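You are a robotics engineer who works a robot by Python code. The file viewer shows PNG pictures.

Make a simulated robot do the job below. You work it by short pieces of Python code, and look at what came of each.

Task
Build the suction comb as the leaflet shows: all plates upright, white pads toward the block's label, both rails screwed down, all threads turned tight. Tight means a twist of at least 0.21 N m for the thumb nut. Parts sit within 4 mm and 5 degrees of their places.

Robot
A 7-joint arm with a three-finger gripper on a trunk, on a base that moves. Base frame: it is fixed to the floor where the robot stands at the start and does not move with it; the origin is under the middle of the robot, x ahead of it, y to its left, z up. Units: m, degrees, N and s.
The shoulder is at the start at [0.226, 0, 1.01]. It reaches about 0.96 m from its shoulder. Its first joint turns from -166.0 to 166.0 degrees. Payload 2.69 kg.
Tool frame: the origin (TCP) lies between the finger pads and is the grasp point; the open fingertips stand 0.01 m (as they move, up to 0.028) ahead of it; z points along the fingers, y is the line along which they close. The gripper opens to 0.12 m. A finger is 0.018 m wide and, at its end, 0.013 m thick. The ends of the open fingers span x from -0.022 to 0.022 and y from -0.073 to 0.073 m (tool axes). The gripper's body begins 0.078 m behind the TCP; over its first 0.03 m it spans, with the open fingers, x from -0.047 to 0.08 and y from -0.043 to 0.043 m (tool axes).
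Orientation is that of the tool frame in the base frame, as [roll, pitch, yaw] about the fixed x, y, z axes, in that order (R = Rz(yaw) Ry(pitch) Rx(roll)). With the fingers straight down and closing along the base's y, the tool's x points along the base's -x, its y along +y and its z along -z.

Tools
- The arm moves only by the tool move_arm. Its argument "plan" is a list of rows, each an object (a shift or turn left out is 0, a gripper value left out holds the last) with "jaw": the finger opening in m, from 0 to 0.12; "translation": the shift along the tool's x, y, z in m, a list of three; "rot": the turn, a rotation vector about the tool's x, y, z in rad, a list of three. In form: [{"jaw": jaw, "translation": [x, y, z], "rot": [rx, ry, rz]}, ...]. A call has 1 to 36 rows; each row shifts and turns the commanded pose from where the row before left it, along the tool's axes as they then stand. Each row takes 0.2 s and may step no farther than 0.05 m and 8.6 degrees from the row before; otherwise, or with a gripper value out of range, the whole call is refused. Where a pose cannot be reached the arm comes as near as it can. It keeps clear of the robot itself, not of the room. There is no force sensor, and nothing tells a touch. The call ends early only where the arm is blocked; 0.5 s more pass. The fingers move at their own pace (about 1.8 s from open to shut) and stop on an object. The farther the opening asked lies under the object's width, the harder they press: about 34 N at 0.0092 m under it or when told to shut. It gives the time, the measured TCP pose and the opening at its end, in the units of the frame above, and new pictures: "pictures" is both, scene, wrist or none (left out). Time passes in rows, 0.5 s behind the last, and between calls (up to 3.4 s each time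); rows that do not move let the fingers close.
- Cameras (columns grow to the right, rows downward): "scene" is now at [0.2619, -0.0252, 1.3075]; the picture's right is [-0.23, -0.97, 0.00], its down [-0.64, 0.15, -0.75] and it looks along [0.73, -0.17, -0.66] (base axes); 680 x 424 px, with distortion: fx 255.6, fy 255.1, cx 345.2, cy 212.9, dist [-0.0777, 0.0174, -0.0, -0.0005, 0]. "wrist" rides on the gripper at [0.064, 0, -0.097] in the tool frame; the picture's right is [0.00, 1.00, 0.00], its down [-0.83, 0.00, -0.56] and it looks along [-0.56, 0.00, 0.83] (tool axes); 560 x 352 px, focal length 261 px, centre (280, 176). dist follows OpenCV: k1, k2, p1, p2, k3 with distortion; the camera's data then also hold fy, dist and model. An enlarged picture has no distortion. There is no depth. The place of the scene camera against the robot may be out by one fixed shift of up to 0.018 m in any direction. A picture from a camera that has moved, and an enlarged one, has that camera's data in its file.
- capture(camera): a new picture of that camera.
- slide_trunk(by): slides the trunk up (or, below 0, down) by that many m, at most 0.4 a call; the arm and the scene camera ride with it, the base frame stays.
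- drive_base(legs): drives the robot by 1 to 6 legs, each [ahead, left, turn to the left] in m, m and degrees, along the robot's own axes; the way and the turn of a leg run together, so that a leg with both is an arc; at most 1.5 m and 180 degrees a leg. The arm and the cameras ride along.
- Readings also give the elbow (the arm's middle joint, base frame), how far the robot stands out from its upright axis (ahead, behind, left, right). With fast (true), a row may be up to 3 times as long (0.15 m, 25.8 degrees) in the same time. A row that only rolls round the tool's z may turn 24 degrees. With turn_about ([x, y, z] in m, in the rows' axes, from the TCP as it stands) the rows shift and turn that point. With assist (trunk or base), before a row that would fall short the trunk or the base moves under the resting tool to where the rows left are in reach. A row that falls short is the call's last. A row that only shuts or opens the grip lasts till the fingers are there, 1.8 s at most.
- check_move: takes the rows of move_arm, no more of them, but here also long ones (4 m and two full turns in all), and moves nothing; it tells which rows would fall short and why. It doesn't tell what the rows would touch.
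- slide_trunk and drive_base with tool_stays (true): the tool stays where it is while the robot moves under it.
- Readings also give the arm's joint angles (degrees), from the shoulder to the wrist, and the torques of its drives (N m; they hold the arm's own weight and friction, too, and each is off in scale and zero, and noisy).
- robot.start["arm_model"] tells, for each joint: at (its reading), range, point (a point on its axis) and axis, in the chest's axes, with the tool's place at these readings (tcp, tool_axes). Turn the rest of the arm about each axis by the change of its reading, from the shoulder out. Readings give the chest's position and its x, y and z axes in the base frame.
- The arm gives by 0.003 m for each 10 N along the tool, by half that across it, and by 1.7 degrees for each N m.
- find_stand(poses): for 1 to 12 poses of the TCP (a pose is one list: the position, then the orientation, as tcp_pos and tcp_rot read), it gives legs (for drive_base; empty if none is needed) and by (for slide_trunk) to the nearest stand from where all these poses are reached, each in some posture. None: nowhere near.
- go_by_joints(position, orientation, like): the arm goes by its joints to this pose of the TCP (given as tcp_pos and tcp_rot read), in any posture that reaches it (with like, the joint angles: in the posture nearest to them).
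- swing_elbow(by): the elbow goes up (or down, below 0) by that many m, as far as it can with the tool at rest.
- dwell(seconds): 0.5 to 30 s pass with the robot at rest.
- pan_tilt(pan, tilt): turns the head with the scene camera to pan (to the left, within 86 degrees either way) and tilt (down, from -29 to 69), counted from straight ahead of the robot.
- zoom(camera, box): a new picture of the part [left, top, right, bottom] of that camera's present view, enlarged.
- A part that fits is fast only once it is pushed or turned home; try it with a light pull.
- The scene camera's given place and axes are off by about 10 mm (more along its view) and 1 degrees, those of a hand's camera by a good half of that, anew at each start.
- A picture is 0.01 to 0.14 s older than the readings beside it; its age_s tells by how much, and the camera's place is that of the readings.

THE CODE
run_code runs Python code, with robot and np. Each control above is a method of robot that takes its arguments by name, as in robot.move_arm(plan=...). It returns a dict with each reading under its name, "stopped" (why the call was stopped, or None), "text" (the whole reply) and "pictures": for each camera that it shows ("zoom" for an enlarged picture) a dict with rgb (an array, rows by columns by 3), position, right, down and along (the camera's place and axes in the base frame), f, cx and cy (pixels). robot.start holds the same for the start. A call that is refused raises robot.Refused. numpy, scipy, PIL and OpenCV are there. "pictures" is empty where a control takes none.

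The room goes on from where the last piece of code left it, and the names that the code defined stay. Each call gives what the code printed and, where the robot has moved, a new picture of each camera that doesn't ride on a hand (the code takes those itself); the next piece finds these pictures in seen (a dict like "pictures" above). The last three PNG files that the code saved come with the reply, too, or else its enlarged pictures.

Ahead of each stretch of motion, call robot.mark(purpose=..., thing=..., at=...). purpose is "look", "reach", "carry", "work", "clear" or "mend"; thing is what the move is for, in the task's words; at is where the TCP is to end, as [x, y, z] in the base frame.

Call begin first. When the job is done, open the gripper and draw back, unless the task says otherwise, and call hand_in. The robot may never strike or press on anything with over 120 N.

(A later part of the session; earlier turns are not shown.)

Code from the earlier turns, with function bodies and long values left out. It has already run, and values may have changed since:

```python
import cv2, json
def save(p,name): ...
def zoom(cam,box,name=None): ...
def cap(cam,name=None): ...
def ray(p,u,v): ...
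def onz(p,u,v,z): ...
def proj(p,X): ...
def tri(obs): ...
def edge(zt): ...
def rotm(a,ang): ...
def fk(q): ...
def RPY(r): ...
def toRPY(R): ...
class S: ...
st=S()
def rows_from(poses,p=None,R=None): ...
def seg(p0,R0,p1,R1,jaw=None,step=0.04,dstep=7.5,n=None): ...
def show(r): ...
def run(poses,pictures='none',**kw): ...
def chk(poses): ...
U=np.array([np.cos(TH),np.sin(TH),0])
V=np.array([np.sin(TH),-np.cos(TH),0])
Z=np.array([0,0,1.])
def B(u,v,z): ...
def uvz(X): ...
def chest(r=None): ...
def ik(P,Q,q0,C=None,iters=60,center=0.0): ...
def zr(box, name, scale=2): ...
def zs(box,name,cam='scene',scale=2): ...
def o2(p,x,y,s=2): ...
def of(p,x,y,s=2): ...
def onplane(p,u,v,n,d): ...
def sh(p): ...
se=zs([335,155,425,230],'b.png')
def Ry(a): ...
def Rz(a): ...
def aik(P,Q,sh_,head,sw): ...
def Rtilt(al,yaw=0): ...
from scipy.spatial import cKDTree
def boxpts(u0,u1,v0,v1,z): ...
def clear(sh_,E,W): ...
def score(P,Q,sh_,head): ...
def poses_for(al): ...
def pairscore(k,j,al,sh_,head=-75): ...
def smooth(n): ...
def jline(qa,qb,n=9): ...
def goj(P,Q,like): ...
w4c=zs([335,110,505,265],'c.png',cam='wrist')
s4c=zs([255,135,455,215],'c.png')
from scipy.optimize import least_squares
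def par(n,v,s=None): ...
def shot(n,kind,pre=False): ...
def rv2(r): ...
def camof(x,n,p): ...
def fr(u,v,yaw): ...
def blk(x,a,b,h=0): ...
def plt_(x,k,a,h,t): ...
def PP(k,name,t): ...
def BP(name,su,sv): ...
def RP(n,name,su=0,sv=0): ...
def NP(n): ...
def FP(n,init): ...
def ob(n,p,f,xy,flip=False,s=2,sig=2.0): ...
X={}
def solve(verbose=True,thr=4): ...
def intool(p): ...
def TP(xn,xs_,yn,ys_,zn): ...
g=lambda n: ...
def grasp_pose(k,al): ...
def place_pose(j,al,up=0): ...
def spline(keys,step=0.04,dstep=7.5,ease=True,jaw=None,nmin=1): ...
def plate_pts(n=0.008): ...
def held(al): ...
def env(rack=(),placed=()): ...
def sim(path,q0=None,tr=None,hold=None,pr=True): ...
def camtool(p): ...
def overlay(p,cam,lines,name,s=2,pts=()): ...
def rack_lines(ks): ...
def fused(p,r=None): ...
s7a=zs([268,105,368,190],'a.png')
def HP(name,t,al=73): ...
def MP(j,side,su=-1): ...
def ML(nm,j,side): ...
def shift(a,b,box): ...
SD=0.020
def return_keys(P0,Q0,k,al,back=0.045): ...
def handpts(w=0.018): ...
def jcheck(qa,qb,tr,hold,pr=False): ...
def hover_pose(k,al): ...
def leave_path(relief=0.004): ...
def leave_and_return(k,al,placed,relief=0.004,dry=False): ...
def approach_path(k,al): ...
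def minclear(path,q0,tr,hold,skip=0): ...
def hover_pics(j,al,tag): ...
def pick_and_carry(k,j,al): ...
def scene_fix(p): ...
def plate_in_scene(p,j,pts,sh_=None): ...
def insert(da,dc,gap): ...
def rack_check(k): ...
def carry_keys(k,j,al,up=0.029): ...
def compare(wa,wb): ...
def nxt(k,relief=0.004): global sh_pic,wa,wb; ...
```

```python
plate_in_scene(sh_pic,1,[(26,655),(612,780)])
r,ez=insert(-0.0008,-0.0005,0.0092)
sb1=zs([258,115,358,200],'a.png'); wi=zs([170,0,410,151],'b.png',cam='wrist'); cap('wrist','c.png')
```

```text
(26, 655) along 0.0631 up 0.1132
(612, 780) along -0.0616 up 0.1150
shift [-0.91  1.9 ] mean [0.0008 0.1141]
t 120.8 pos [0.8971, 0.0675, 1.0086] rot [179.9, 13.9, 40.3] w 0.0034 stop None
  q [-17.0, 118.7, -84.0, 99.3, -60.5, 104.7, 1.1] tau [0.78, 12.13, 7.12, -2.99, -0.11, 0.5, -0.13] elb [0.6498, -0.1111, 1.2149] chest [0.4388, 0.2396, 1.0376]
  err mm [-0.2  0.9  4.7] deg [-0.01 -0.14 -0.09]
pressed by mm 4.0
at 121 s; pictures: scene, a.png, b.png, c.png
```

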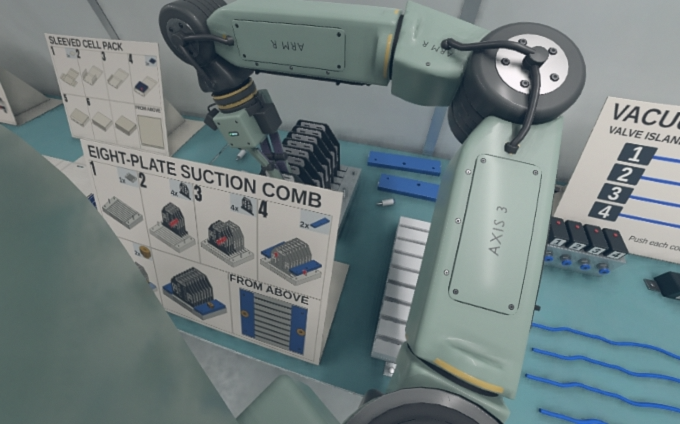

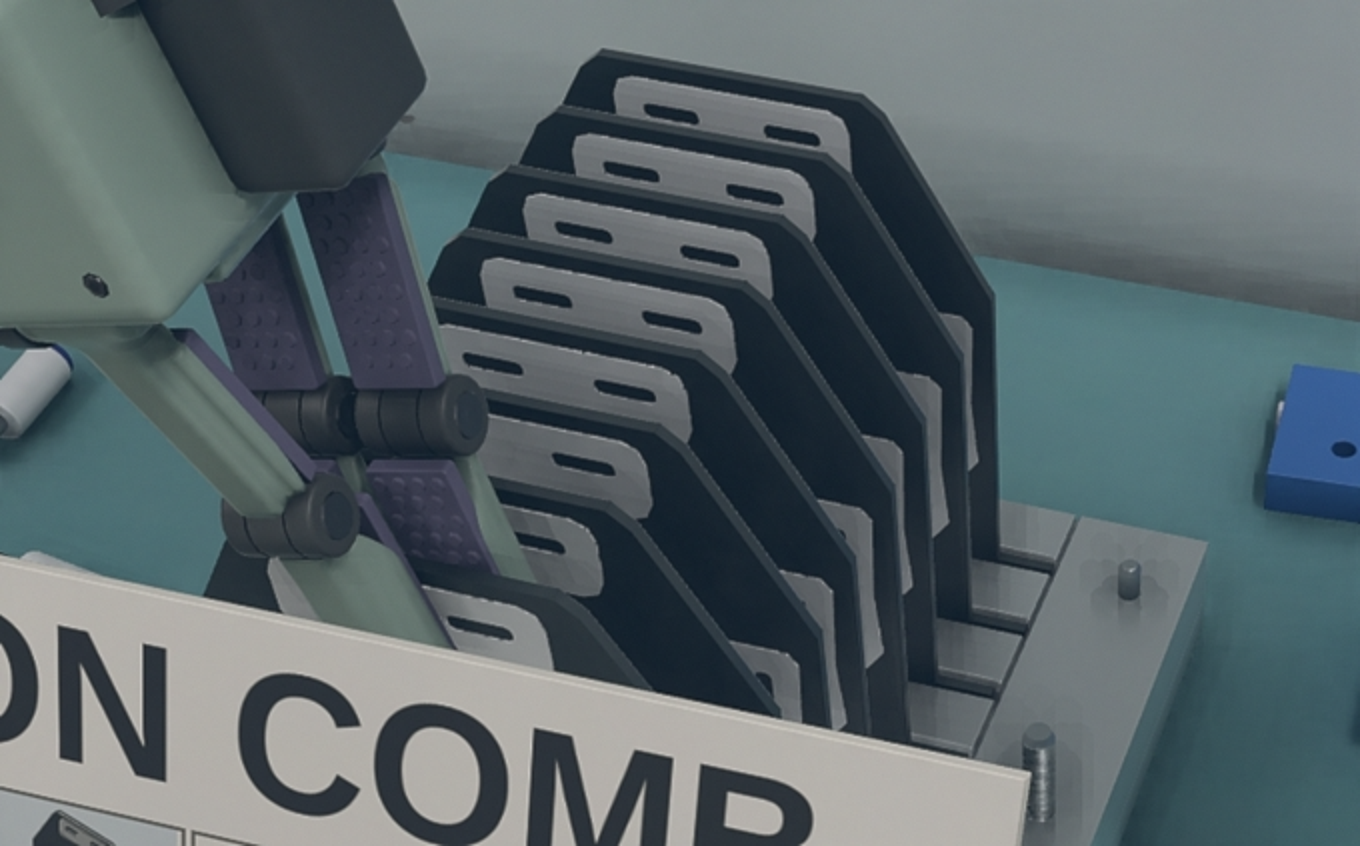

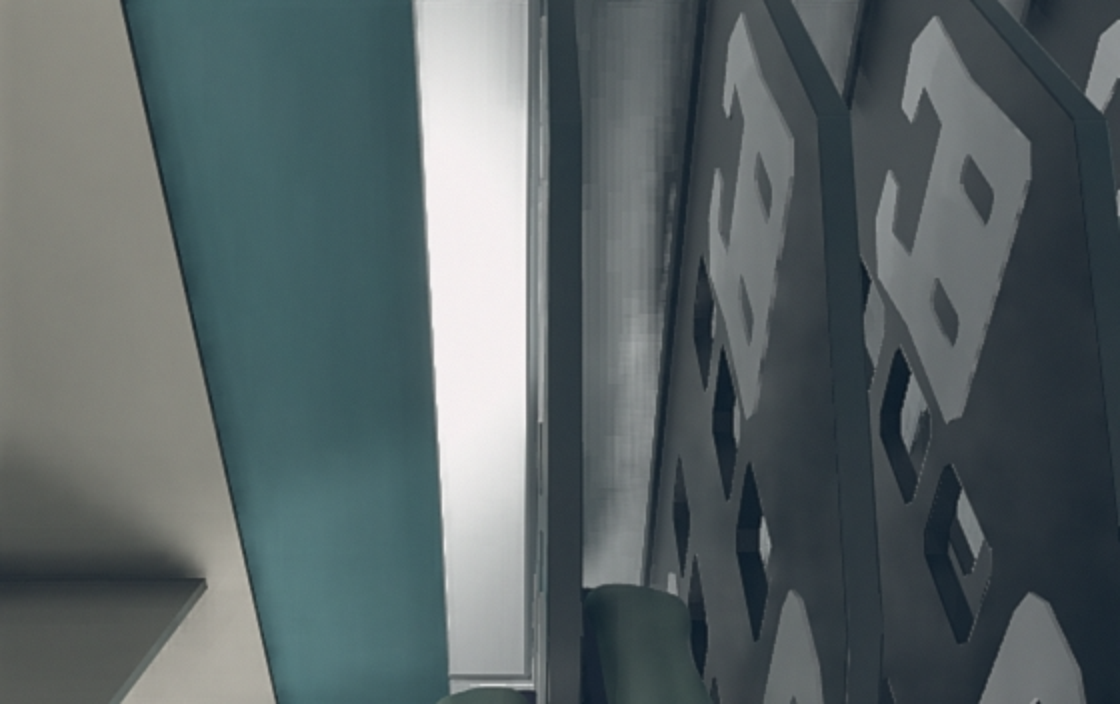

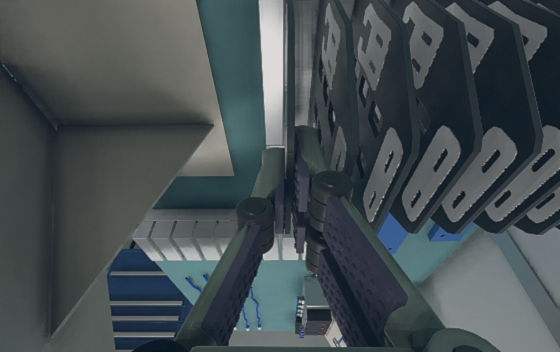

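```python
wl=fused(zoom('wrist',[300,100,560,263])); shot('wl','w'); X['wl_t']=np.zeros(3); X['wl_r']=np.zeros(3)
def placed_pt(j,a,h,t=0): return blk(X,a,(j-4.5)*0.024+t*0.0015,h-SD)
def placed_lines(js): return [([placed_pt(j,a,h,t) for a,h in plate_pts()[0][3:8]],(255,0,0) if t<0 else (255,255,0)) for j in js for t in (-1,1)]
overlay(wl,camof(X,'wl',wl),placed_lines(range(2,9)),'a.png')
fz=zs([262,135,302,175],'b.png')
cam=camof(X,'s7',s7a); cam.update({k:fz[k] for k in ('f','cx','cy')}); P,R=wl['tcp']
print(proj(cam,[P+R@np.array([x,-0.0115,-0.018]) for x in (-0.009,0.009)])*2)
cw=camof(X,'w4',w4c); print('table back edge',uvz(onz(*o2(cw,905,385),g('zt'))),uvz(onz(*o2(cw,655,0),g('zt'))),uvz(onz(*o2(cw,1110,703),g('zt'))))
for nm,a,b,c_ in [('strip L',(916,378),(1128,286),(889,286)),('strip R',(964,453),(1197,296),(984,319))]:
    print(nm,[uvz(v) if i==0 else v for i,v in enumerate(tri([o2(cw,*a),o2(camof(X,'s4',s4c),*b),o2(camof(X,'s1',se),*c_)]))])
```

```text
[[539.2701 717.0743]
 [366.6579 714.4884]]
table back edge [0.4589 0.8647 0.8521] [0.6708 0.8591 0.8521] [0.3463 0.8673 0.8521]
strip L [array([0.4668, 0.8786, 0.8421]), [0.0013, 0.0009, 0.0005]]
strip R [array([0.4365, 0.8808, 0.8413]), [0.0006, 0.0003, 0.0004]]
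at 121 s; pictures: a.png, b.png
```

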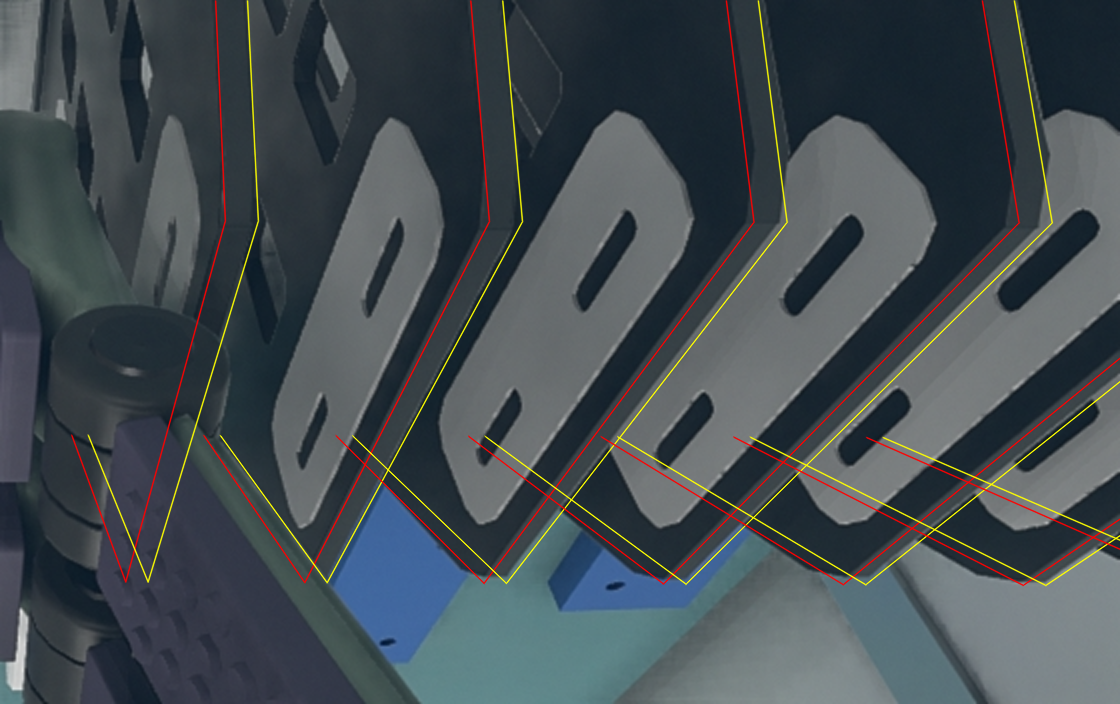

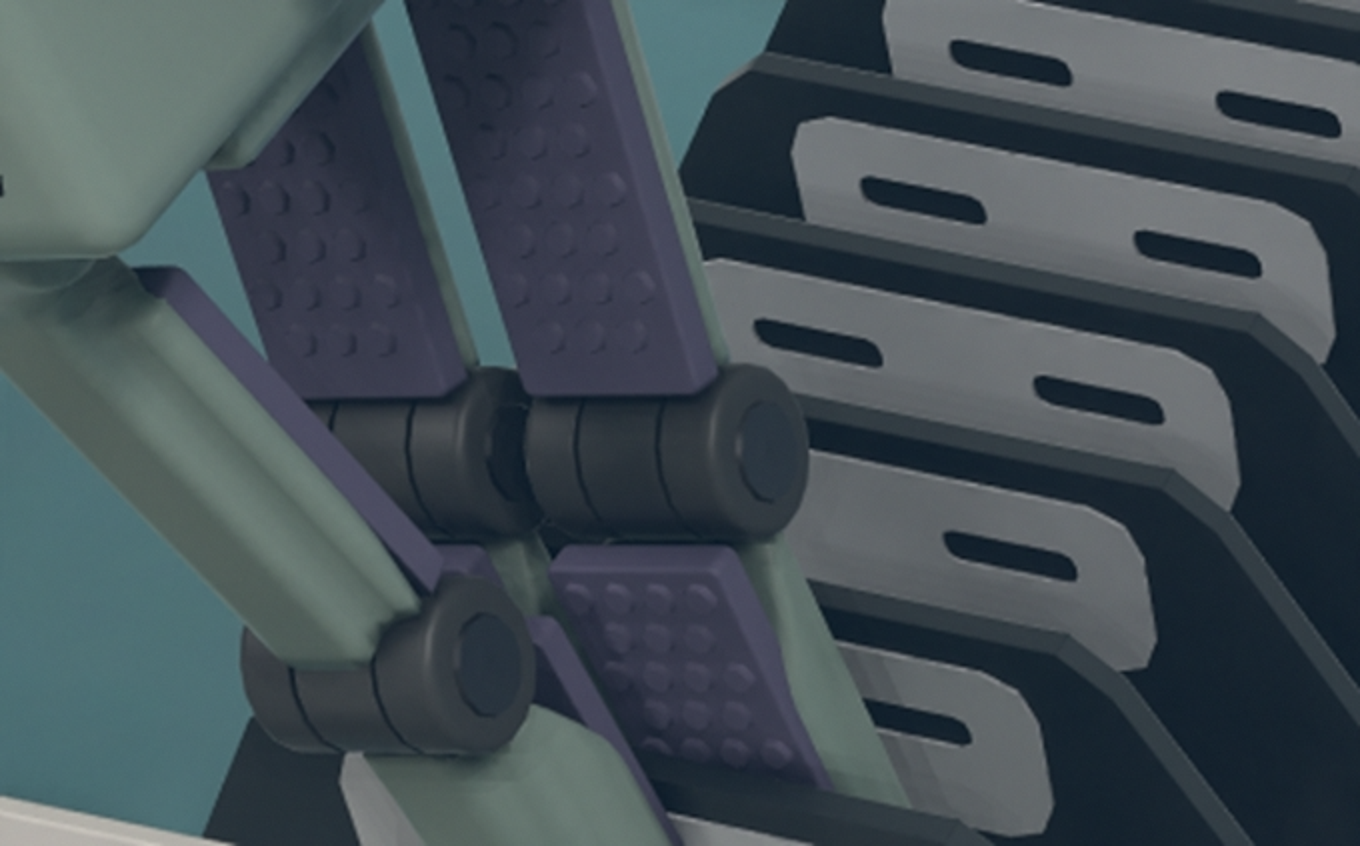

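```python
def Rdown(psi,tilt=0): return Rz(np.radians(-psi))@Rtilt(tilt)
def env2(extra=()):
    t=env((),range(1,9)); o=list(t.data)+[B(u,0.879,z) for u in np.arange(0.2,1.0,0.01) for z in np.arange(0.86,1.4,0.01)]+list(extra); return cKDTree(np.array(o))
TR=env2()
def hand2(w):
    h=w/2; o=[[x,y,z] for x in (-.009,.009) for y in (-h-.013,-h) for z in (0.028,0.005)]+[[x,-h-.018,-0.018] for x in (-.0105,.0105)]
    o+=[[x,y,z] for x in (-.022,.022) for y in (h+.013,h) for z in (0.028,0.005)]+[[x,h+.018,-0.018] for x in (-.0235,.0235)]
    o+=[[x,y,z] for x in (-.05,0,.04) for y in (-.043,0,.043) for z in (-0.085,-0.12)]+[[0.086,y,z] for y in (-.02,.02) for z in (-0.1,-0.125)]
    return np.array(o)
def railpts(dz=0.0317):
    return np.array([[x,y,z] for x in np.linspace(-.102,.102,35) for y in (-.025,0,.025) for z in (dz,dz-0.0125)])
def sim2(path,q0=None,w=0.05,hold=None,every=1):
    q=np.array(st.last['joint angles'] if q0 is None else q0,float); c,A=chest(); s_=c+A@np.array([0.1,0,0]); t=np.linspace(0,1,15)[:,None]
    for i,(P,Q,j) in enumerate(path):
        q,e,pts=ik(P,Q,q,(c,A)); E,W=pts[3],pts[5]; w=j if j else w
        ca=min(TR.query(s_+(E-s_)*t)[0].min()-0.06,TR.query(E+(W-E)*t)[0].min()-0.048,TR.query(W+(P-0.13*Q[:,2]-W)*t)[0].min()-0.046); ch=TR.query(P+hand2(w)@Q.T)[0].min()
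        cp=TR.query(P+hold@Q.T)[0].min() if hold is not None else 0
        if i%every==0 or i==len(path)-1: print(uvz(P),'%4.0f'%np.degrees(np.arctan2(Q[:,0]@V,Q[:,0]@U)),np.round(q).astype(int),'e%.4f'%e,'elb',np.round(uvz(E),2),'arm %.3f hand %.3f part %.3f'%(ca,ch,cp))
    return q
def rail_grasp(n):
    o,uu,vv=fr(*X[n]); return o+Z*(g('zt')+0.0317),Rdown((180 if n=='railB' else 0)-np.degrees(X[n][2]))
def rail_place(side,out=0,up=0):
    return blk(X,side*(0.1-g('ro')+out),0,0.0317+up),Rdown(-90*side-np.degrees(X['blk'][2]))
PB,QB=rail_grasp('railB')
lp=leave_path(0.0035)[:4]
keys=[(lp[-1][0],lp[-1][1]),(B(0.66,0.56,1.075),Rdown(14,-8)),(B(0.56,0.66,1.06),Rdown(75)),(B(0.52,0.76,0.99),Rdown(140)),(PB+Z*0.04,QB)]
toB=lp+spline(keys,step=0.04,dstep=8.2,jaw=0.064)
print(len(toB)); q=sim2(toB,w=0.004,every=2); print()
PRh,QRh=rail_place(-1,0.024,0.034)
keys=[(PB,QB),(PB+Z*0.035-V*0.004,QB),(B(0.515,0.735,0.955),Rdown(155)),(B(0.55,0.65,0.96),Rdown(105)),(PRh,QRh)]
cB=spline(keys,step=0.035,dstep=7.5); q=sim2(cB,q,hold=railpts()); q=sim2([(*rail_place(-1),None)],q)
```

```text
27
[0.7302 0.5258 1.0074]   -0 [-17 119 -84  99 -60 105   1] e0.0000 elb [0.43 0.5  1.21] arm 0.059 hand 0.004 part 0.000
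[0.7262 0.5258 1.0254]   -0 [-16 120 -82  98 -59 106   0] e0.0000 elb [0.42 0.5  1.22] arm 0.063 hand 0.006 part 0.000
[0.6926 0.5365 1.0605]    4 [ -8 121 -77  99 -57 107   0] e0.0000 elb [0.38 0.49 1.23] arm 0.090 hand 0.019 part 0.000
[0.6474 0.5707 1.0748]   19 [  1 122 -75  97 -55 106   6] e0.0000 elb [0.34 0.47 1.24] arm 0.120 hand 0.044 part 0.000
[0.6148 0.5986 1.0727]   35 [  7 122 -76  96 -55 103  15] e0.0000 elb [0.31 0.46 1.24] arm 0.121 hand 0.059 part 0.000
[0.5883 0.6236 1.0685]   51 [ 11 123 -78  95 -55  99  25] e0.0000 elb [0.29 0.45 1.24] arm 0.121 hand 0.072 part 0.000
[0.5677 0.6479 1.063 ]   67 [ 13 124 -81  94 -56  96  36] e0.0000 elb [0.28 0.44 1.24] arm 0.121 hand 0.083 part 0.000
[0.5528 0.6732 1.0557]   83 [ 13 124 -84  90 -56  94  47] e0.0000 elb [0.28 0.44 1.24] arm 0.121 hand 0.091 part 0.000
[0.5406 0.699  1.0422]   99 [ 12 124 -89  87 -56  93  59] e0.0000 elb [0.29 0.44 1.24] arm 0.121 hand 0.093 part 0.000
[0.5306 0.7242 1.0237]  115 [ 10 124 -94  83 -56  91  71] e0.0000 elb [0.29 0.45 1.23] arm 0.108 hand 0.069 part 0.000
[0.523  0.748  1.0022]  131 [  7 123 -99  79 -56  89  83] e0.0000 elb [0.3  0.46 1.23] arm 0.083 hand 0.053 part 0.000
[0.5178 0.7697 0.9786]  147 [   5  121 -103   76  -56   86   97] e0.0000 elb [0.31 0.47 1.22] arm 0.062 hand 0.046 part 0.000
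[0.514  0.7893 0.9485]  163 [   2  119 -108   72  -57   84  110] e0.0000 elb [0.32 0.48 1.2 ] arm 0.042 hand 0.037 part 0.000
[0.5125 0.8025 0.9238]  175 [   0  117 -111   70  -57   82  120] e0.0000 elb [0.33 0.49 1.19] arm 0.028 hand 0.026 part 0.000

[0.5125 0.8014 0.9028]  175 [   0  116 -112   72  -58   80  121] e0.0000 elb [0.33 0.5  1.18] arm 0.030 hand 0.019 part 0.015
[0.5127 0.7873 0.933 ]  172 [   2  119 -110   74  -56   81  120] e0.0000 elb [0.32 0.48 1.2 ] arm 0.044 hand 0.044 part 0.038
[0.5135 0.7628 0.9468]  165 [   6  122 -107   80  -56   81  115] e0.0000 elb [0.31 0.47 1.22] arm 0.068 hand 0.063 part 0.034
[0.5145 0.7414 0.9539]  158 [   9  123 -104   85  -55   81  110] e0.0000 elb [0.29 0.46 1.23] arm 0.090 hand 0.070 part 0.038
[0.5161 0.7245 0.956 ]  150 [  11  124 -102   89  -56   81  105] e0.0000 elb [0.29 0.45 1.23] arm 0.107 hand 0.072 part 0.035
[0.5186 0.7107 0.9573]  143 [  13  124 -100   92  -56   80   99] e0.0000 elb [0.28 0.44 1.23] arm 0.120 hand 0.073 part 0.043
[0.522  0.6989 0.9583]  135 [ 14 124 -98  95 -57  81  94] e0.0000 elb [0.27 0.44 1.23] arm 0.121 hand 0.074 part 0.041
[0.5266 0.688  0.959 ]  128 [ 15 123 -96  97 -57  81  88] e0.0000 elb [0.27 0.44 1.23] arm 0.121 hand 0.072 part 0.029
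[0.5325 0.6771 0.9596]  120 [ 16 123 -95  99 -58  81  83] e0.0000 elb [0.27 0.44 1.23] arm 0.121 hand 0.067 part 0.030
[0.54   0.6652 0.9599]  113 [ 16 123 -93 101 -58  82  78] e0.0000 elb [0.26 0.43 1.23] arm 0.121 hand 0.061 part 0.040
[0.5492 0.6513 0.96  ]  106 [ 17 122 -91 104 -59  82  73] e0.0000 elb [0.26 0.43 1.23] arm 0.120 hand 0.056 part 0.045
[0.5705 0.6343 0.9568]   98 [ 15 122 -90 106 -59  82  70] e0.0000 elb [0.27 0.44 1.23] arm 0.101 hand 0.033 part 0.033
[0.6007 0.6184 0.9508]   92 [ 12 121 -90 108 -60  81  69] e0.0000 elb [0.28 0.45 1.23] arm 0.072 hand 0.014 part 0.010
[0.6143 0.6113 0.948 ]   90 [ 10 121 -90 108 -60  81  69] e0.0000 elb [0.29 0.46 1.22] arm 0.060 hand 0.009 part 0.013
[0.6383 0.6111 0.914 ]   90 [  5 119 -94 108 -63  78  72] e0.0000 elb [0.31 0.47 1.21] arm 0.021 hand 0.004 part 0.000
at 121 s; pictures: none, as the robot has not moved
```

```python
c_=chk(toB)
if 'every row' in c_['text']:
    robot.mark(purpose='clear',thing='last plate',at=lp[-1][0].tolist())
    toB=lp+[(P,Q,0.064 if i>0 else None) for i,(P,Q,_) in enumerate(toB[4:])]
    robot.mark(purpose='reach',thing='first rail',at=PB.tolist())
    r=run(toB,pictures='wrist'); wr=fused(r['pictures']['wrist']); save(wr,'c.png')
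    shot('rB','w'); X['rB_t']=np.zeros(3); X['rB_r']=np.zeros(3)
    def rail_lines(n):
        L=[([RP(n,'c',a,b)(X) for a,b in [(-1,-1),(-1,1),(1,1),(1,-1),(-1,-1)]],(255,0,0))]
        return L,[(RP(n,'h',a)(X),(255,255,0)) for a in (-1,0,1)]
    rBa=fused(zoom('wrist',[170,0,410,151])); rBb=fused(zoom('wrist',[170,100,410,251])); L,pp=rail_lines('railB')
    overlay(rBa,camof(X,'rB',rBa),[],'a.png',pts=pp); overlay(rBb,camof(X,'rB',rBb),[],'b.png',pts=pp)
```

```text
every row is in reach
t 126.7 pos [0.9083, -0.286, 0.9248] rot [-179.9, 0.0, -134.7] w 0.064 stop None
  q [2.2, 109.7, -98.7, 69.6, -68.4, 89.1, 123.8] tau [0.77, 20.41, 9.45, -2.74, -0.08, -0.11, -0.13] elb [0.563, -0.1851, 1.15] chest [0.4383, 0.2389, 1.0368]
  err mm [-0.1 -0.6  1. ] deg [-0.07 -0.07  0.22]
at 127 s; pictures: scene, c.png, a.png, b.png
```

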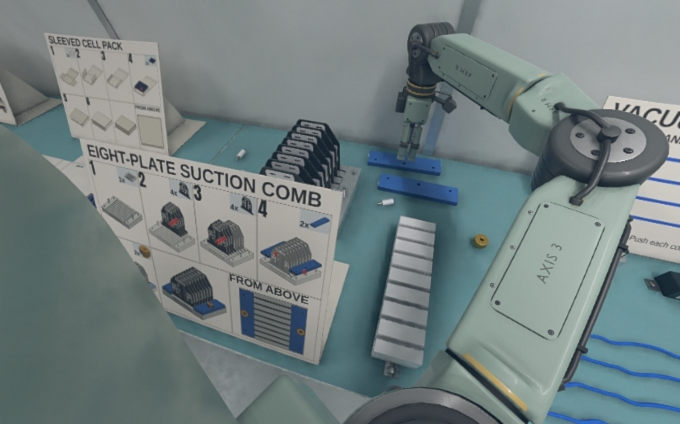

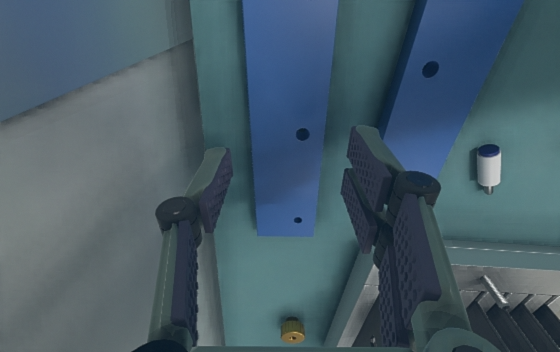

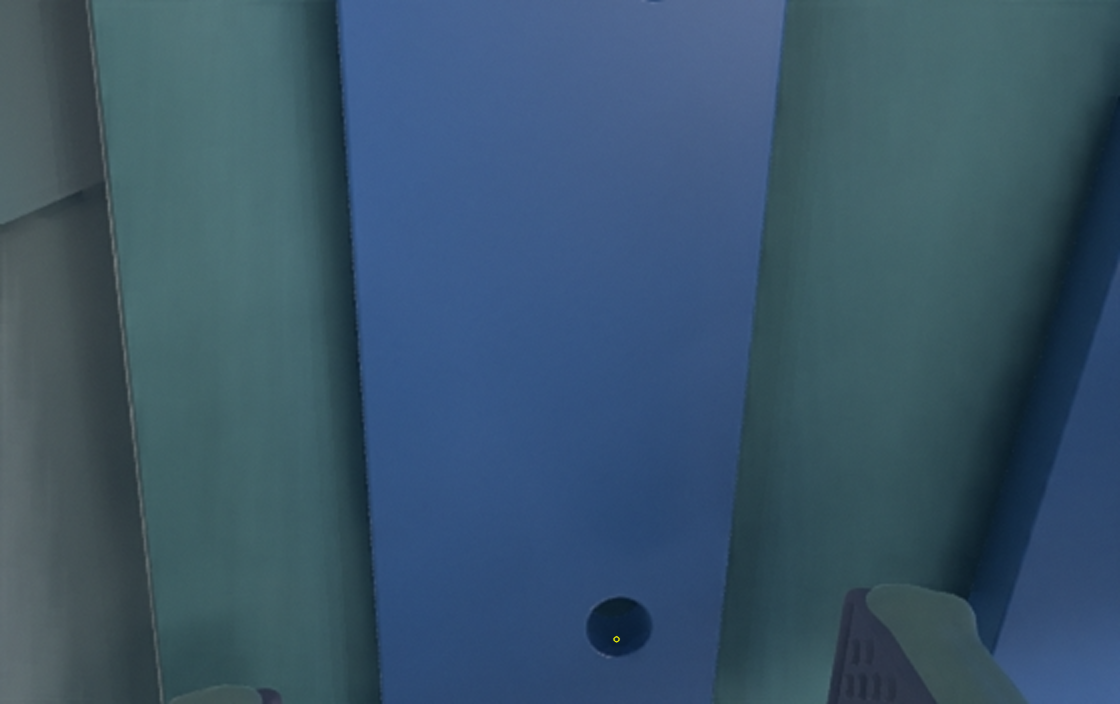

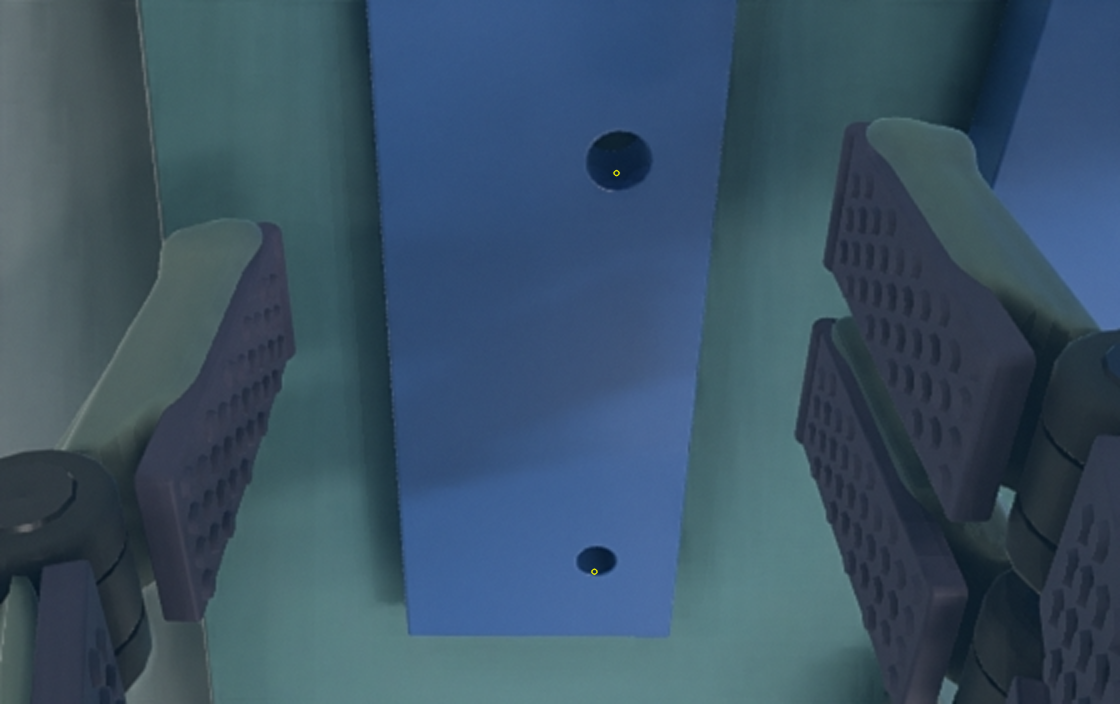

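```python
par('rB_t',[0,0,0],0.0007); par('rB_r',[0,0,0],0.002)
def RE(nm,n,sv):
    par(nm,-0.07)
    def f(x):
        o,uu,vv=fr(*x[n]); return o+Z*(x['zt'][0]+x['RH'][0])+uu*x[nm][0]+vv*sv*x['RW'][0]
    return f
for f,xy in [(RP('railB','h',0),(619,160.5)),(RP('railB','h',1),(596,561)),(RP('railB','c',1,1),(410,634)),(RP('railB','c',1,-1),(669,636))]: ob('rB',rBb,f,xy,sig=1.2)
ob('rB',rBa,RE('e1','railB',1),(337,1),sig=1.5); ob('rB',rBa,RE('e2','railB',-1),(786,1),sig=1.5)
rBc=fused(zs([340,0,560,138],'a.png',cam='wrist')); rBd=fused(zs([250,214,530,352],'b.png',cam='wrist'))
rBb_t=intool(rBb); par('z64',0.0264,0.0007); par('y64',0.032,0.0006)
for f,xy in [(TP('xs',1,'y64',-1,'z64'),(280,224)),(TP('xs',-1,'y64',-1,'z64'),(296,355)),(TP('xo',1,'y64',1,'z64'),(846,123)),(TP('xi',1,'y64',1,'z64'),(823,266)),(TP('xi',-1,'y64',1,'z64'),(814,318)),(TP('xo',-1,'y64',1,'z64'),(795,438))]: ob('tool',rBb_t,f,xy,sig=3)
```

```text
at 127 s; pictures: a.png, b.png
```

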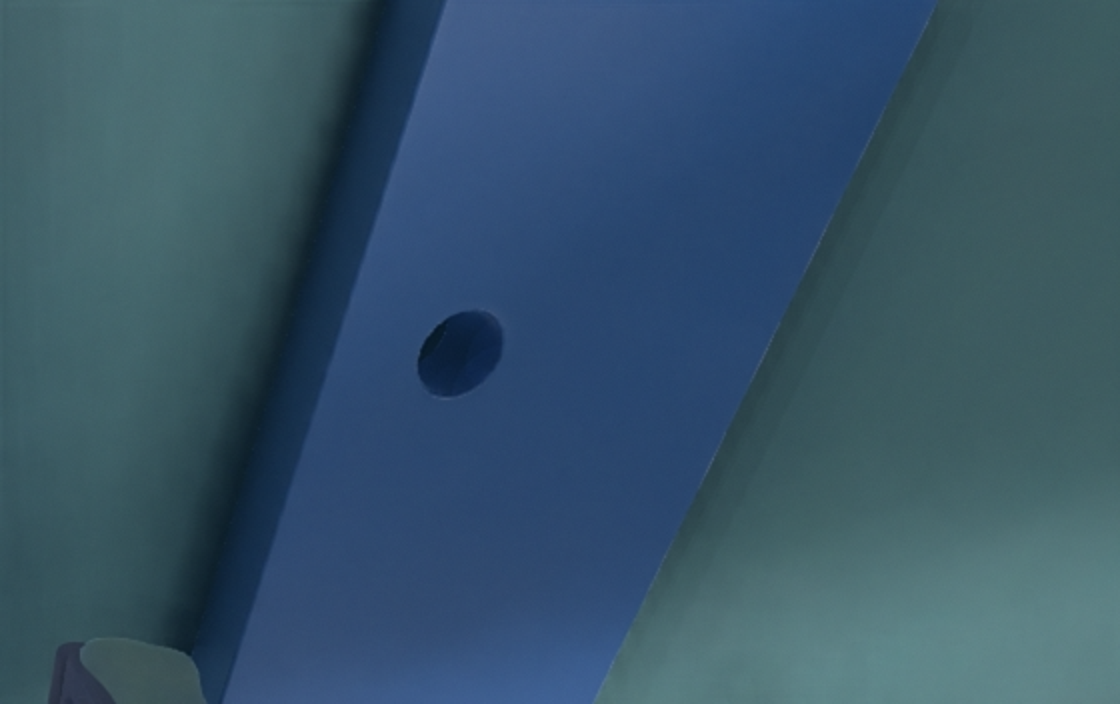

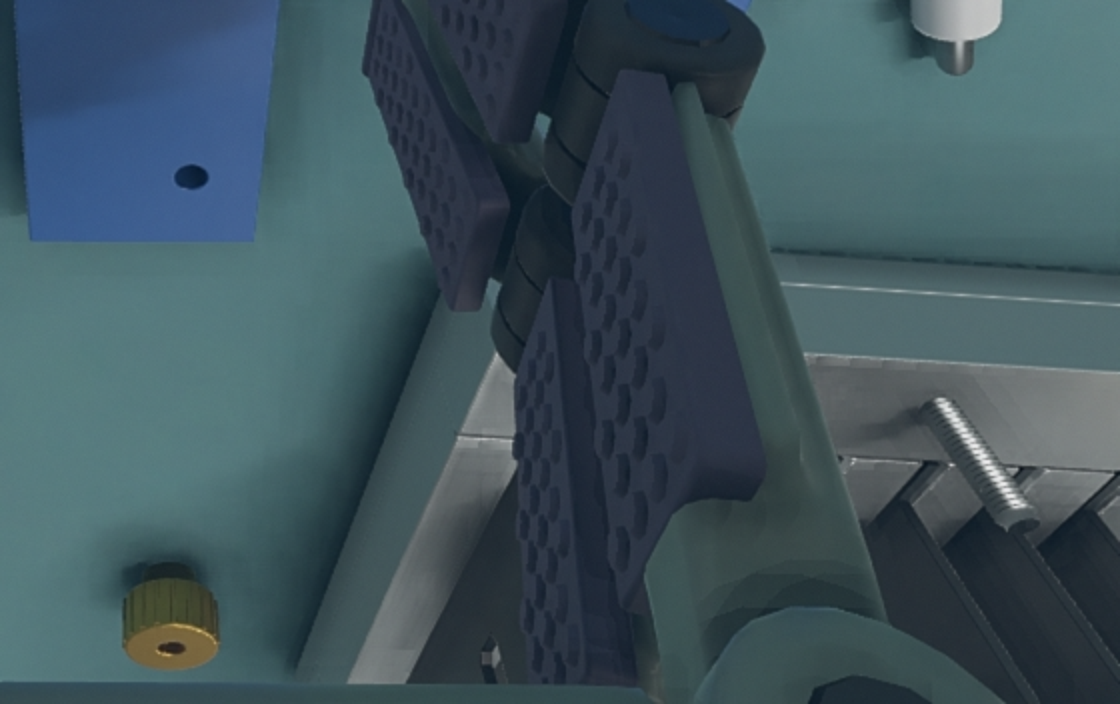

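```python
ob('rB',rBc,RP('railA','h',0),(460,353),sig=1.5); ob('rB',rBc,RE('e3','railA',1),(444,1),sig=2); ob('rB',rBc,RE('e4','railA',-1),(937,1),sig=2); ob('rB',rBc,RE('e5','railA',-1),(594,703),sig=2)
ob('rB',rBd,NP('nutB'),(172,648),sig=1.5); ob('rB',rBd,BP('stud',-1,0),(1024,526),sig=3); ob('rB',rBd,BP('seam',-1,1),(456,434),sig=3)
solve(verbose=False)
for n in ['he_t','he_r','zt','blk','bz','railA','railB','RH','RW','ro','nutA','nutB','NH','rB_t','rB_r','z64','y64','xs','hs']: print(n,X[n])
cw=camof(X,'rB',rBb); ct=camof(X,'tool',rBb_t)
def w2t(P,cw,ct):
    Cw=np.stack([cw['right'],cw['down'],cw['along']],1); Ct=np.stack([ct['right'],ct['down'],ct['along']],1); return ct['position']+Ct@Cw.T@(P-cw['position'])
for a in (-1,0,1): print(a,w2t(RP('railB','h',a)(X),cw,ct))
zt_=g('zt')+g('RH'); print('hole dia',np.linalg.norm(onz(*o2(cw,586,160),zt_)-onz(*o2(cw,653,160),zt_)),np.linalg.norm(onz(*o2(cw,576,561),zt_)-onz(*o2(cw,617,561),zt_)))
cd=camof(X,'rB',rBd); zn=g('zt')+g('NH'); print('nut dia',np.linalg.norm(onz(*o2(cd,123,647),zn)-onz(*o2(cd,220,647),zn)),'hole',np.linalg.norm(onz(*o2(cd,157,648),zn)-onz(*o2(cd,187,648),zn)))
```

```text
rms 0.52115607751383
he_t [-0.0038 -0.0079 -0.0111]
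he_r [-0.0019 -0.007   0.0004]
zt [0.8514]
blk [0.7277 0.6105 0.0067]
bz [0.8817]
railA [0.4623 0.7127 0.0237]
railB [0.512  0.8024 0.0884]
RH [0.0123]
RW [0.025]
ro [0.0102]
nutA [0.3104 0.5895]
nutB [0.7811 0.767 ]
NH [0.0207]
rB_t [0.0003 0.0003 0.0007]
rB_r [ 0.0009 -0.0011 -0.0007]
z64 [0.0258]
y64 [0.0324]
xs [0.0094]
hs [0.0277]
-1 [0.0809 0.0105 0.0616]
0 [0.0009 0.0104 0.0617]
1 [-0.079   0.0102  0.0619]
hole dia 0.009806786939941425 0.007514933725161841
nut dia 0.029994837414892513 hole 0.009287014523732788
at 127 s; pictures: none, as the robot has not moved
```

```python
Q0=st.R.copy(); Pg=st.p+Q0@np.array([0.0005,0.0002,0.0425]); print(uvz(Pg))
ap=spline([(st.p,Q0),(Pg,Q0)],step=0.02)+[(Pg,Q0,0.038)]
r=run(ap,pictures='wrist'); gr=fused(r['pictures']['wrist']); save(gr,'c.png')
gBb=fused(zoom('wrist',[170,100,410,251])); gBa=fused(zoom('wrist',[170,0,410,151])); gt=camof(X,'tool',intool(gBb))
overlay(gBb,gt,[],'a.png',pts=[(np.array([x,0.0102,0.0192]),(255,255,0)) for x in (0,-0.08)]+[(np.array([x,-0.025,0.0192]),(255,0,0)) for x in (-0.0094,0.0094)])
zs([365,115,455,180],'b.png')
```

```text
[0.5119 0.8024 0.8813]
t 128.8 pos [0.9065, -0.286, 0.8819] rot [-180.0, 0.0, -134.6] w 0.0505 stop None
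  q [2.8, 106.8, -100.7, 71.9, -70.6, 85.4, 124.7] tau [0.1, 20.1, 9.53, -2.6, -0.15, -0.44, -0.06] elb [0.5619, -0.1903, 1.1357] chest [0.4383, 0.2389, 1.0368]
  err mm [-1.4 -0.4  0.6] deg [-0.   -0.    0.32]
at 129 s; pictures: scene, c.png, a.png, b.png
```

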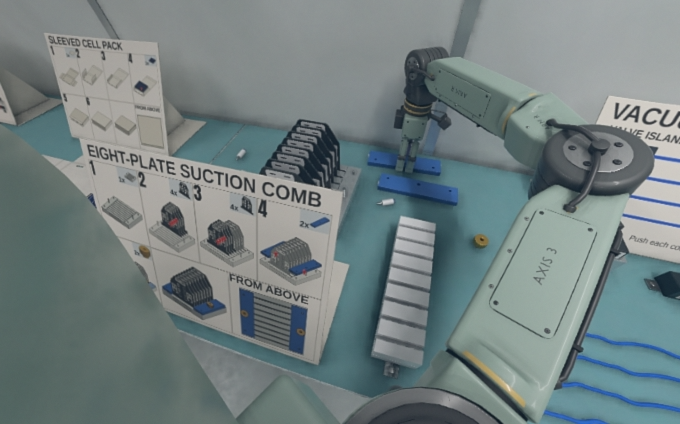

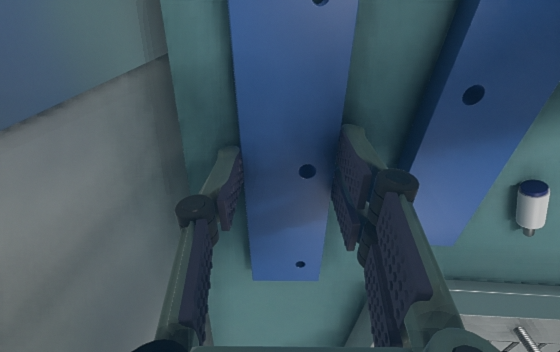

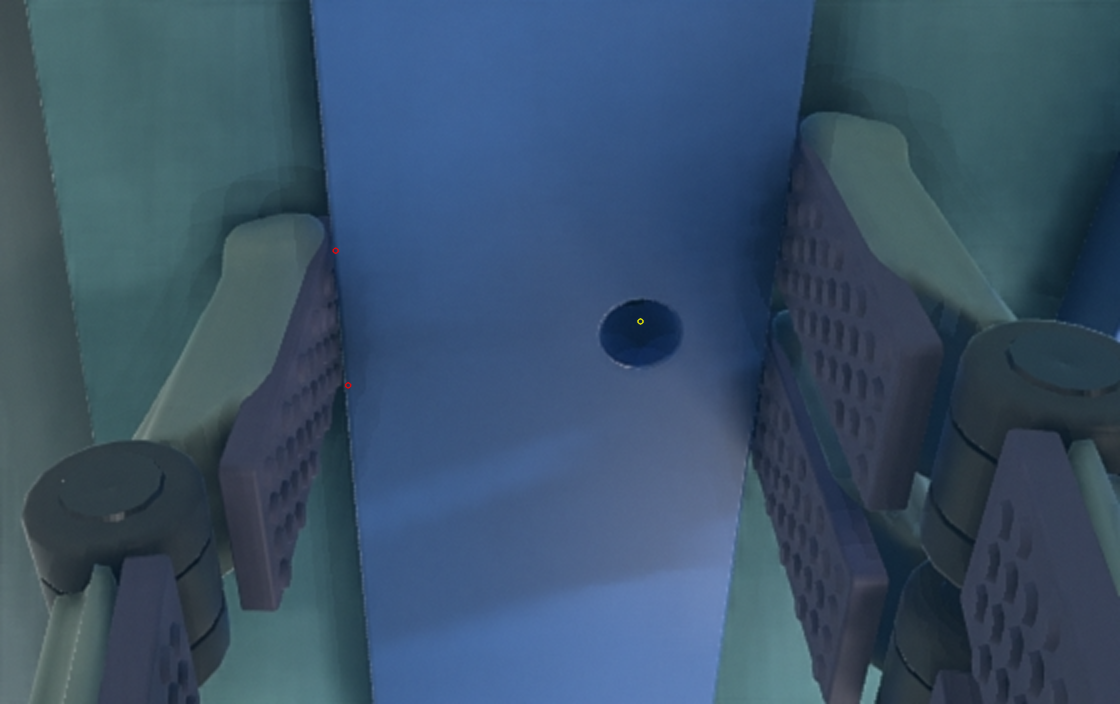

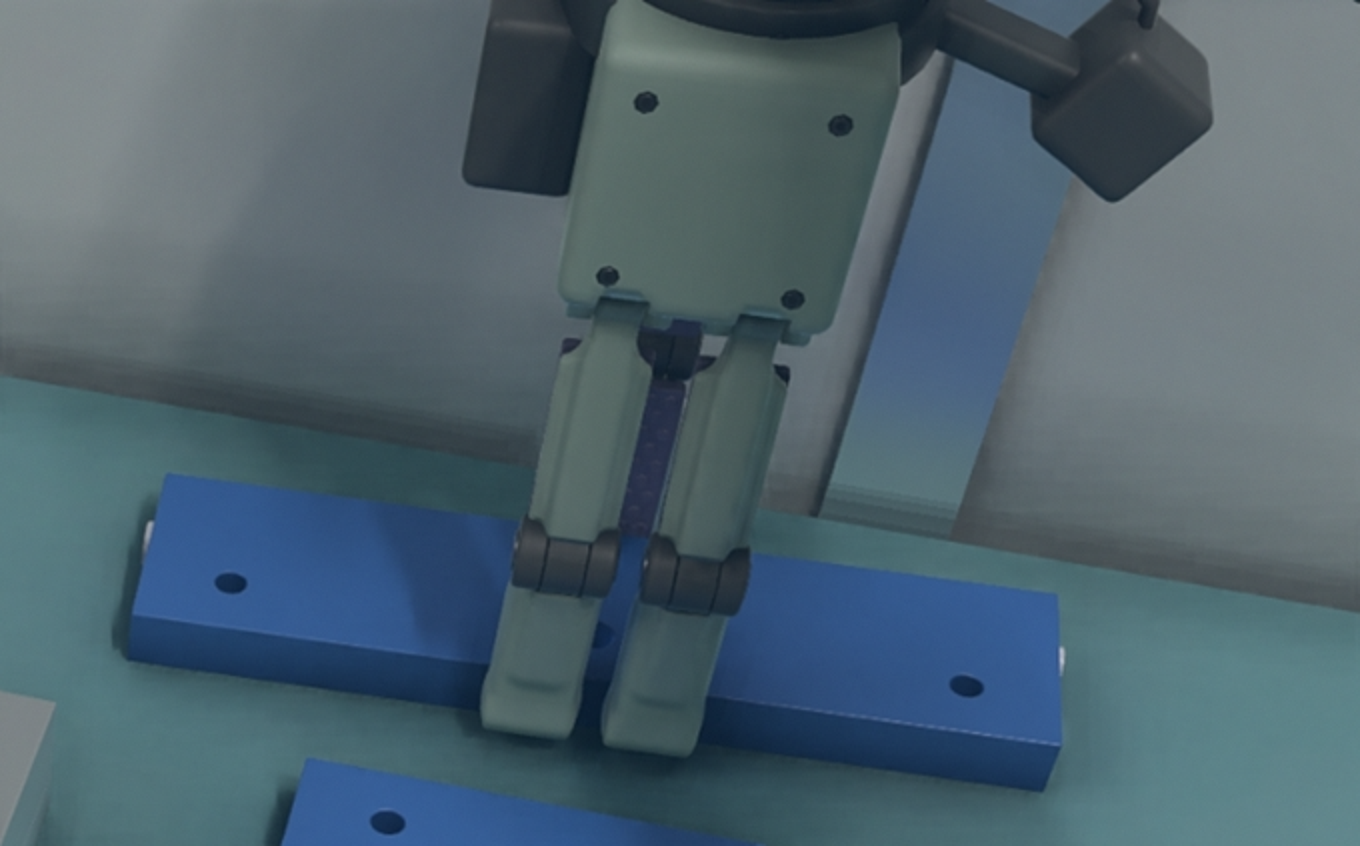

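```python
def blob(p,xy,rad):
    """sub-pixel centre of a dark hole near xy (2x px) by ellipse fit on the strongest radial edge"""
    im=cv2.GaussianBlur(p['rgb'].astype(np.float32),(0,0),0.8); c=np.array(xy)/2.; r0=np.array(rad)/2.; pts=[]
    for a in np.linspace(0,2*np.pi,72,endpoint=False):
        s=np.linspace(0.75,1.3,45); P=c+np.outer(s,r0*[np.cos(a),np.sin(a)])
        v=cv2.remap(im,(P[:,0]-.5).astype(np.float32)[None],(P[:,1]-.5).astype(np.float32)[None],cv2.INTER_LINEAR)[0].sum(1); d=np.gradient(v); pts.append(P[np.argmax(d)])
    pts=np.array(pts,np.float32)
    for _ in range(2):
        (x,y),(w,h),an=cv2.fitEllipse(pts); Rr=Rz(np.radians(an))[:2,:2]; e=np.abs(np.linalg.norm((pts-[x,y])@Rr/[w/2,h/2],axis=1)-1); pts=pts[e<max(np.percentile(e,75),0.02)]
    return np.array([x,y])*2,(round(w*2,1),round(h*2,1))
def edge_x(p,y,x0,win=10):
    im=cv2.GaussianBlur(p['rgb'].astype(np.float32),(0,0),0.8); r_=int(y/2); a=int(x0/2)-win//2; v=im[max(r_-2,0):r_+3,a:a+win+1].mean(0); v=v[:,2]-v[:,1]; d=np.abs(np.diff(v)); i=d.argmax(); lo,hi=max(i-2,0),min(i+3,len(d)); return 2*(a+1+(d[lo:hi]*np.arange(lo,hi)).sum()/d[lo:hi].sum()),2*(r_+0.5)
gBe=fused(zs([220,215,380,315],'a.png',cam='wrist')); zs([170,0,410,151],'b.png',cam='wrist')
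print(blob(gBb,(640,333),(42,34)),edge_x(gBb,20,313),edge_x(gBb,20,813),edge_x(gBb,690,373),edge_x(gBb,690,716))
```

```text
(array([641.3798, 333.1242]), (66.5, 82.9)) (np.float64(313.60627291664207), 21.0) (np.float64(812.396827328208), 21.0) (np.float64(373.40354196560065), 691.0) (np.float64(715.8147792334713), 691.0)
at 129 s; pictures: a.png, b.png
```

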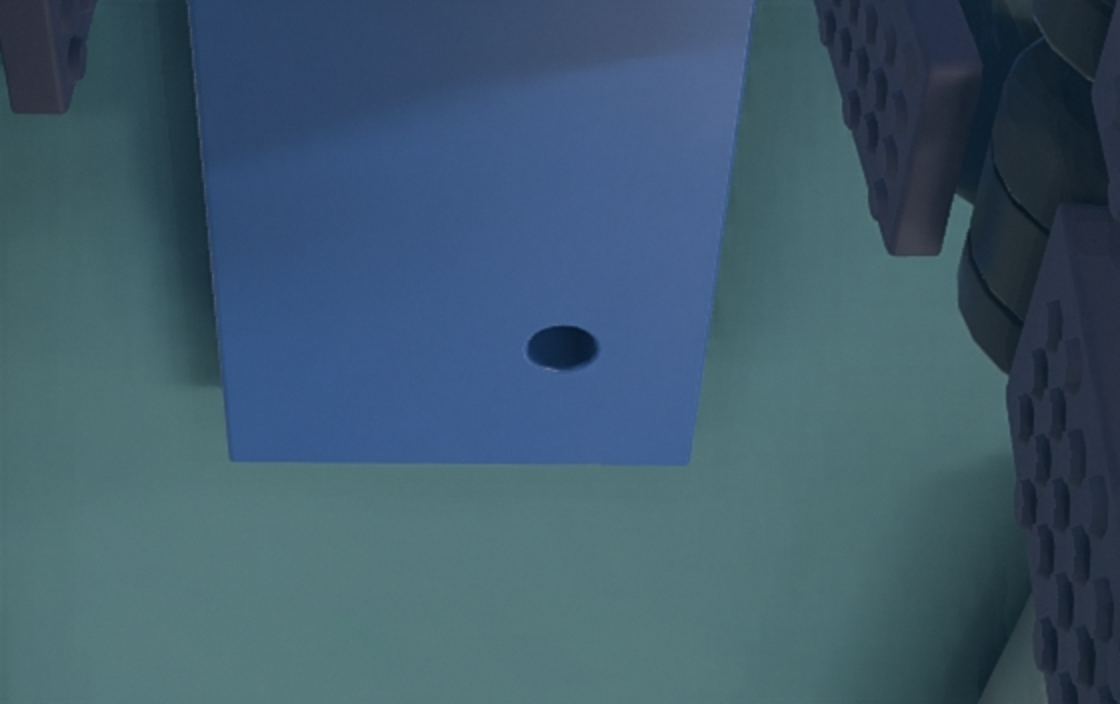

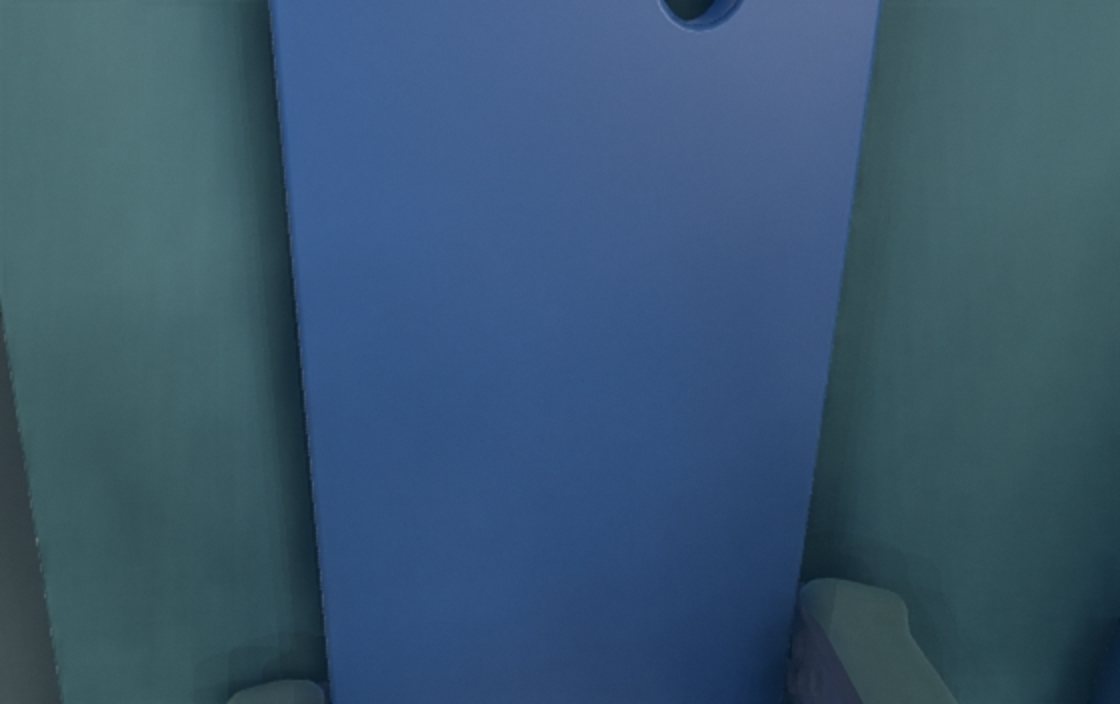

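```python
def rail_in_hand(pa,pb,pe,hc=(641,333),hf=(562,348),near=None,pr=True):
    ca,cb,ce=[camof(X,'tool',intool(p)) for p in (pa,pb,pe)]
    c0=blob(pb,hc,(42,34))[0]; c1=blob(pe,hf,(37,23))[0]
    E=[(ca,edge_x(pa,y,x),s) for y,x,s in [(60,275,-1),(60,873,1),(300,298,-1),(300,840,1),(500,316,-1),(500,811,1)]]+[(cb,edge_x(pb,y,x),s) for y,x,s in [(550,361,-1),(550,736,1),(690,373,-1),(690,716,1)]]+[(ce,edge_x(pe,y,x),s) for y,x,s in [(420,227,-1),(420,696,1)]]
    def res(v):
        R=rv2(v[3:6]); f=lambda *a:v[:3]+R@np.array(a); out=[(proj(cb,f(0,g('ro'),0))[0]*2-c0)*2,(proj(ce,f(-0.08,g('ro'),0))[0]*2-c1)*1.5]
        if near is not None: out.append(proj(ca,f(0.08-0.00375,g('ro'),0))[0]*2-near)
        for cam,(x,y),s in E:
            a,b=proj(cam,[f(-0.1,s*0.025,0.0003),f(0.08,s*0.025,0.0003)])*2; d=(b-a)/np.linalg.norm(b-a); out.append([d[0]*(y-a[1])-d[1]*(x-a[0])])
        out.append([v[3]/0.005]); return np.concatenate(out)
    s=least_squares(res,[0,0,0.019,0,0,0],x_scale=0.001,loss='soft_l1')
    if pr: print('rail top centre in tool mm',np.round(s.x[:3]*1000,2),'rot deg',np.round(np.degrees(s.x[3:]),2),'res',np.round(s.fun,1))
    return s.x[:3],rv2(s.x[3:])
rp0,rR0=rail_in_hand(gBa,gBb,gBe,near=np.array([698,30]))
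sz=zoom('scene',[365,115,455,180]); cam=camof(X,'s7',s7a); cam.update({k:sz[k] for k in ('f','cx','cy')}); o,uu,vv=fr(*X['railB']); zt_=g('zt')+g('RH')
for xy in [(133,616),(1061,745),(231,583),(966,686),(489,665),(584,678),(614,683),(710,696)]: print(xy,round((onz(*o2(cam,*xy),zt_)-o)@uu,4))
```

```text
rail top centre in tool mm [-0.88  0.02 17.89] rot deg [0.08 0.29 0.21] res [-0.6  1.6  0.   0.3  1.5 -5.8  0.2  0.4 -0.6  0.6 -0.7  0.5 -1.4  0.8 -0.9  0.9 -1.9  0.7  0.3]
(133, 616) 0.0996
(1061, 745) -0.0997
(231, 583) 0.08
(966, 686) -0.08
(489, 665) 0.0215
(584, 678) 0.001
(614, 683) -0.0055
(710, 696) -0.026
at 129 s; pictures: 205_zoom.png
```

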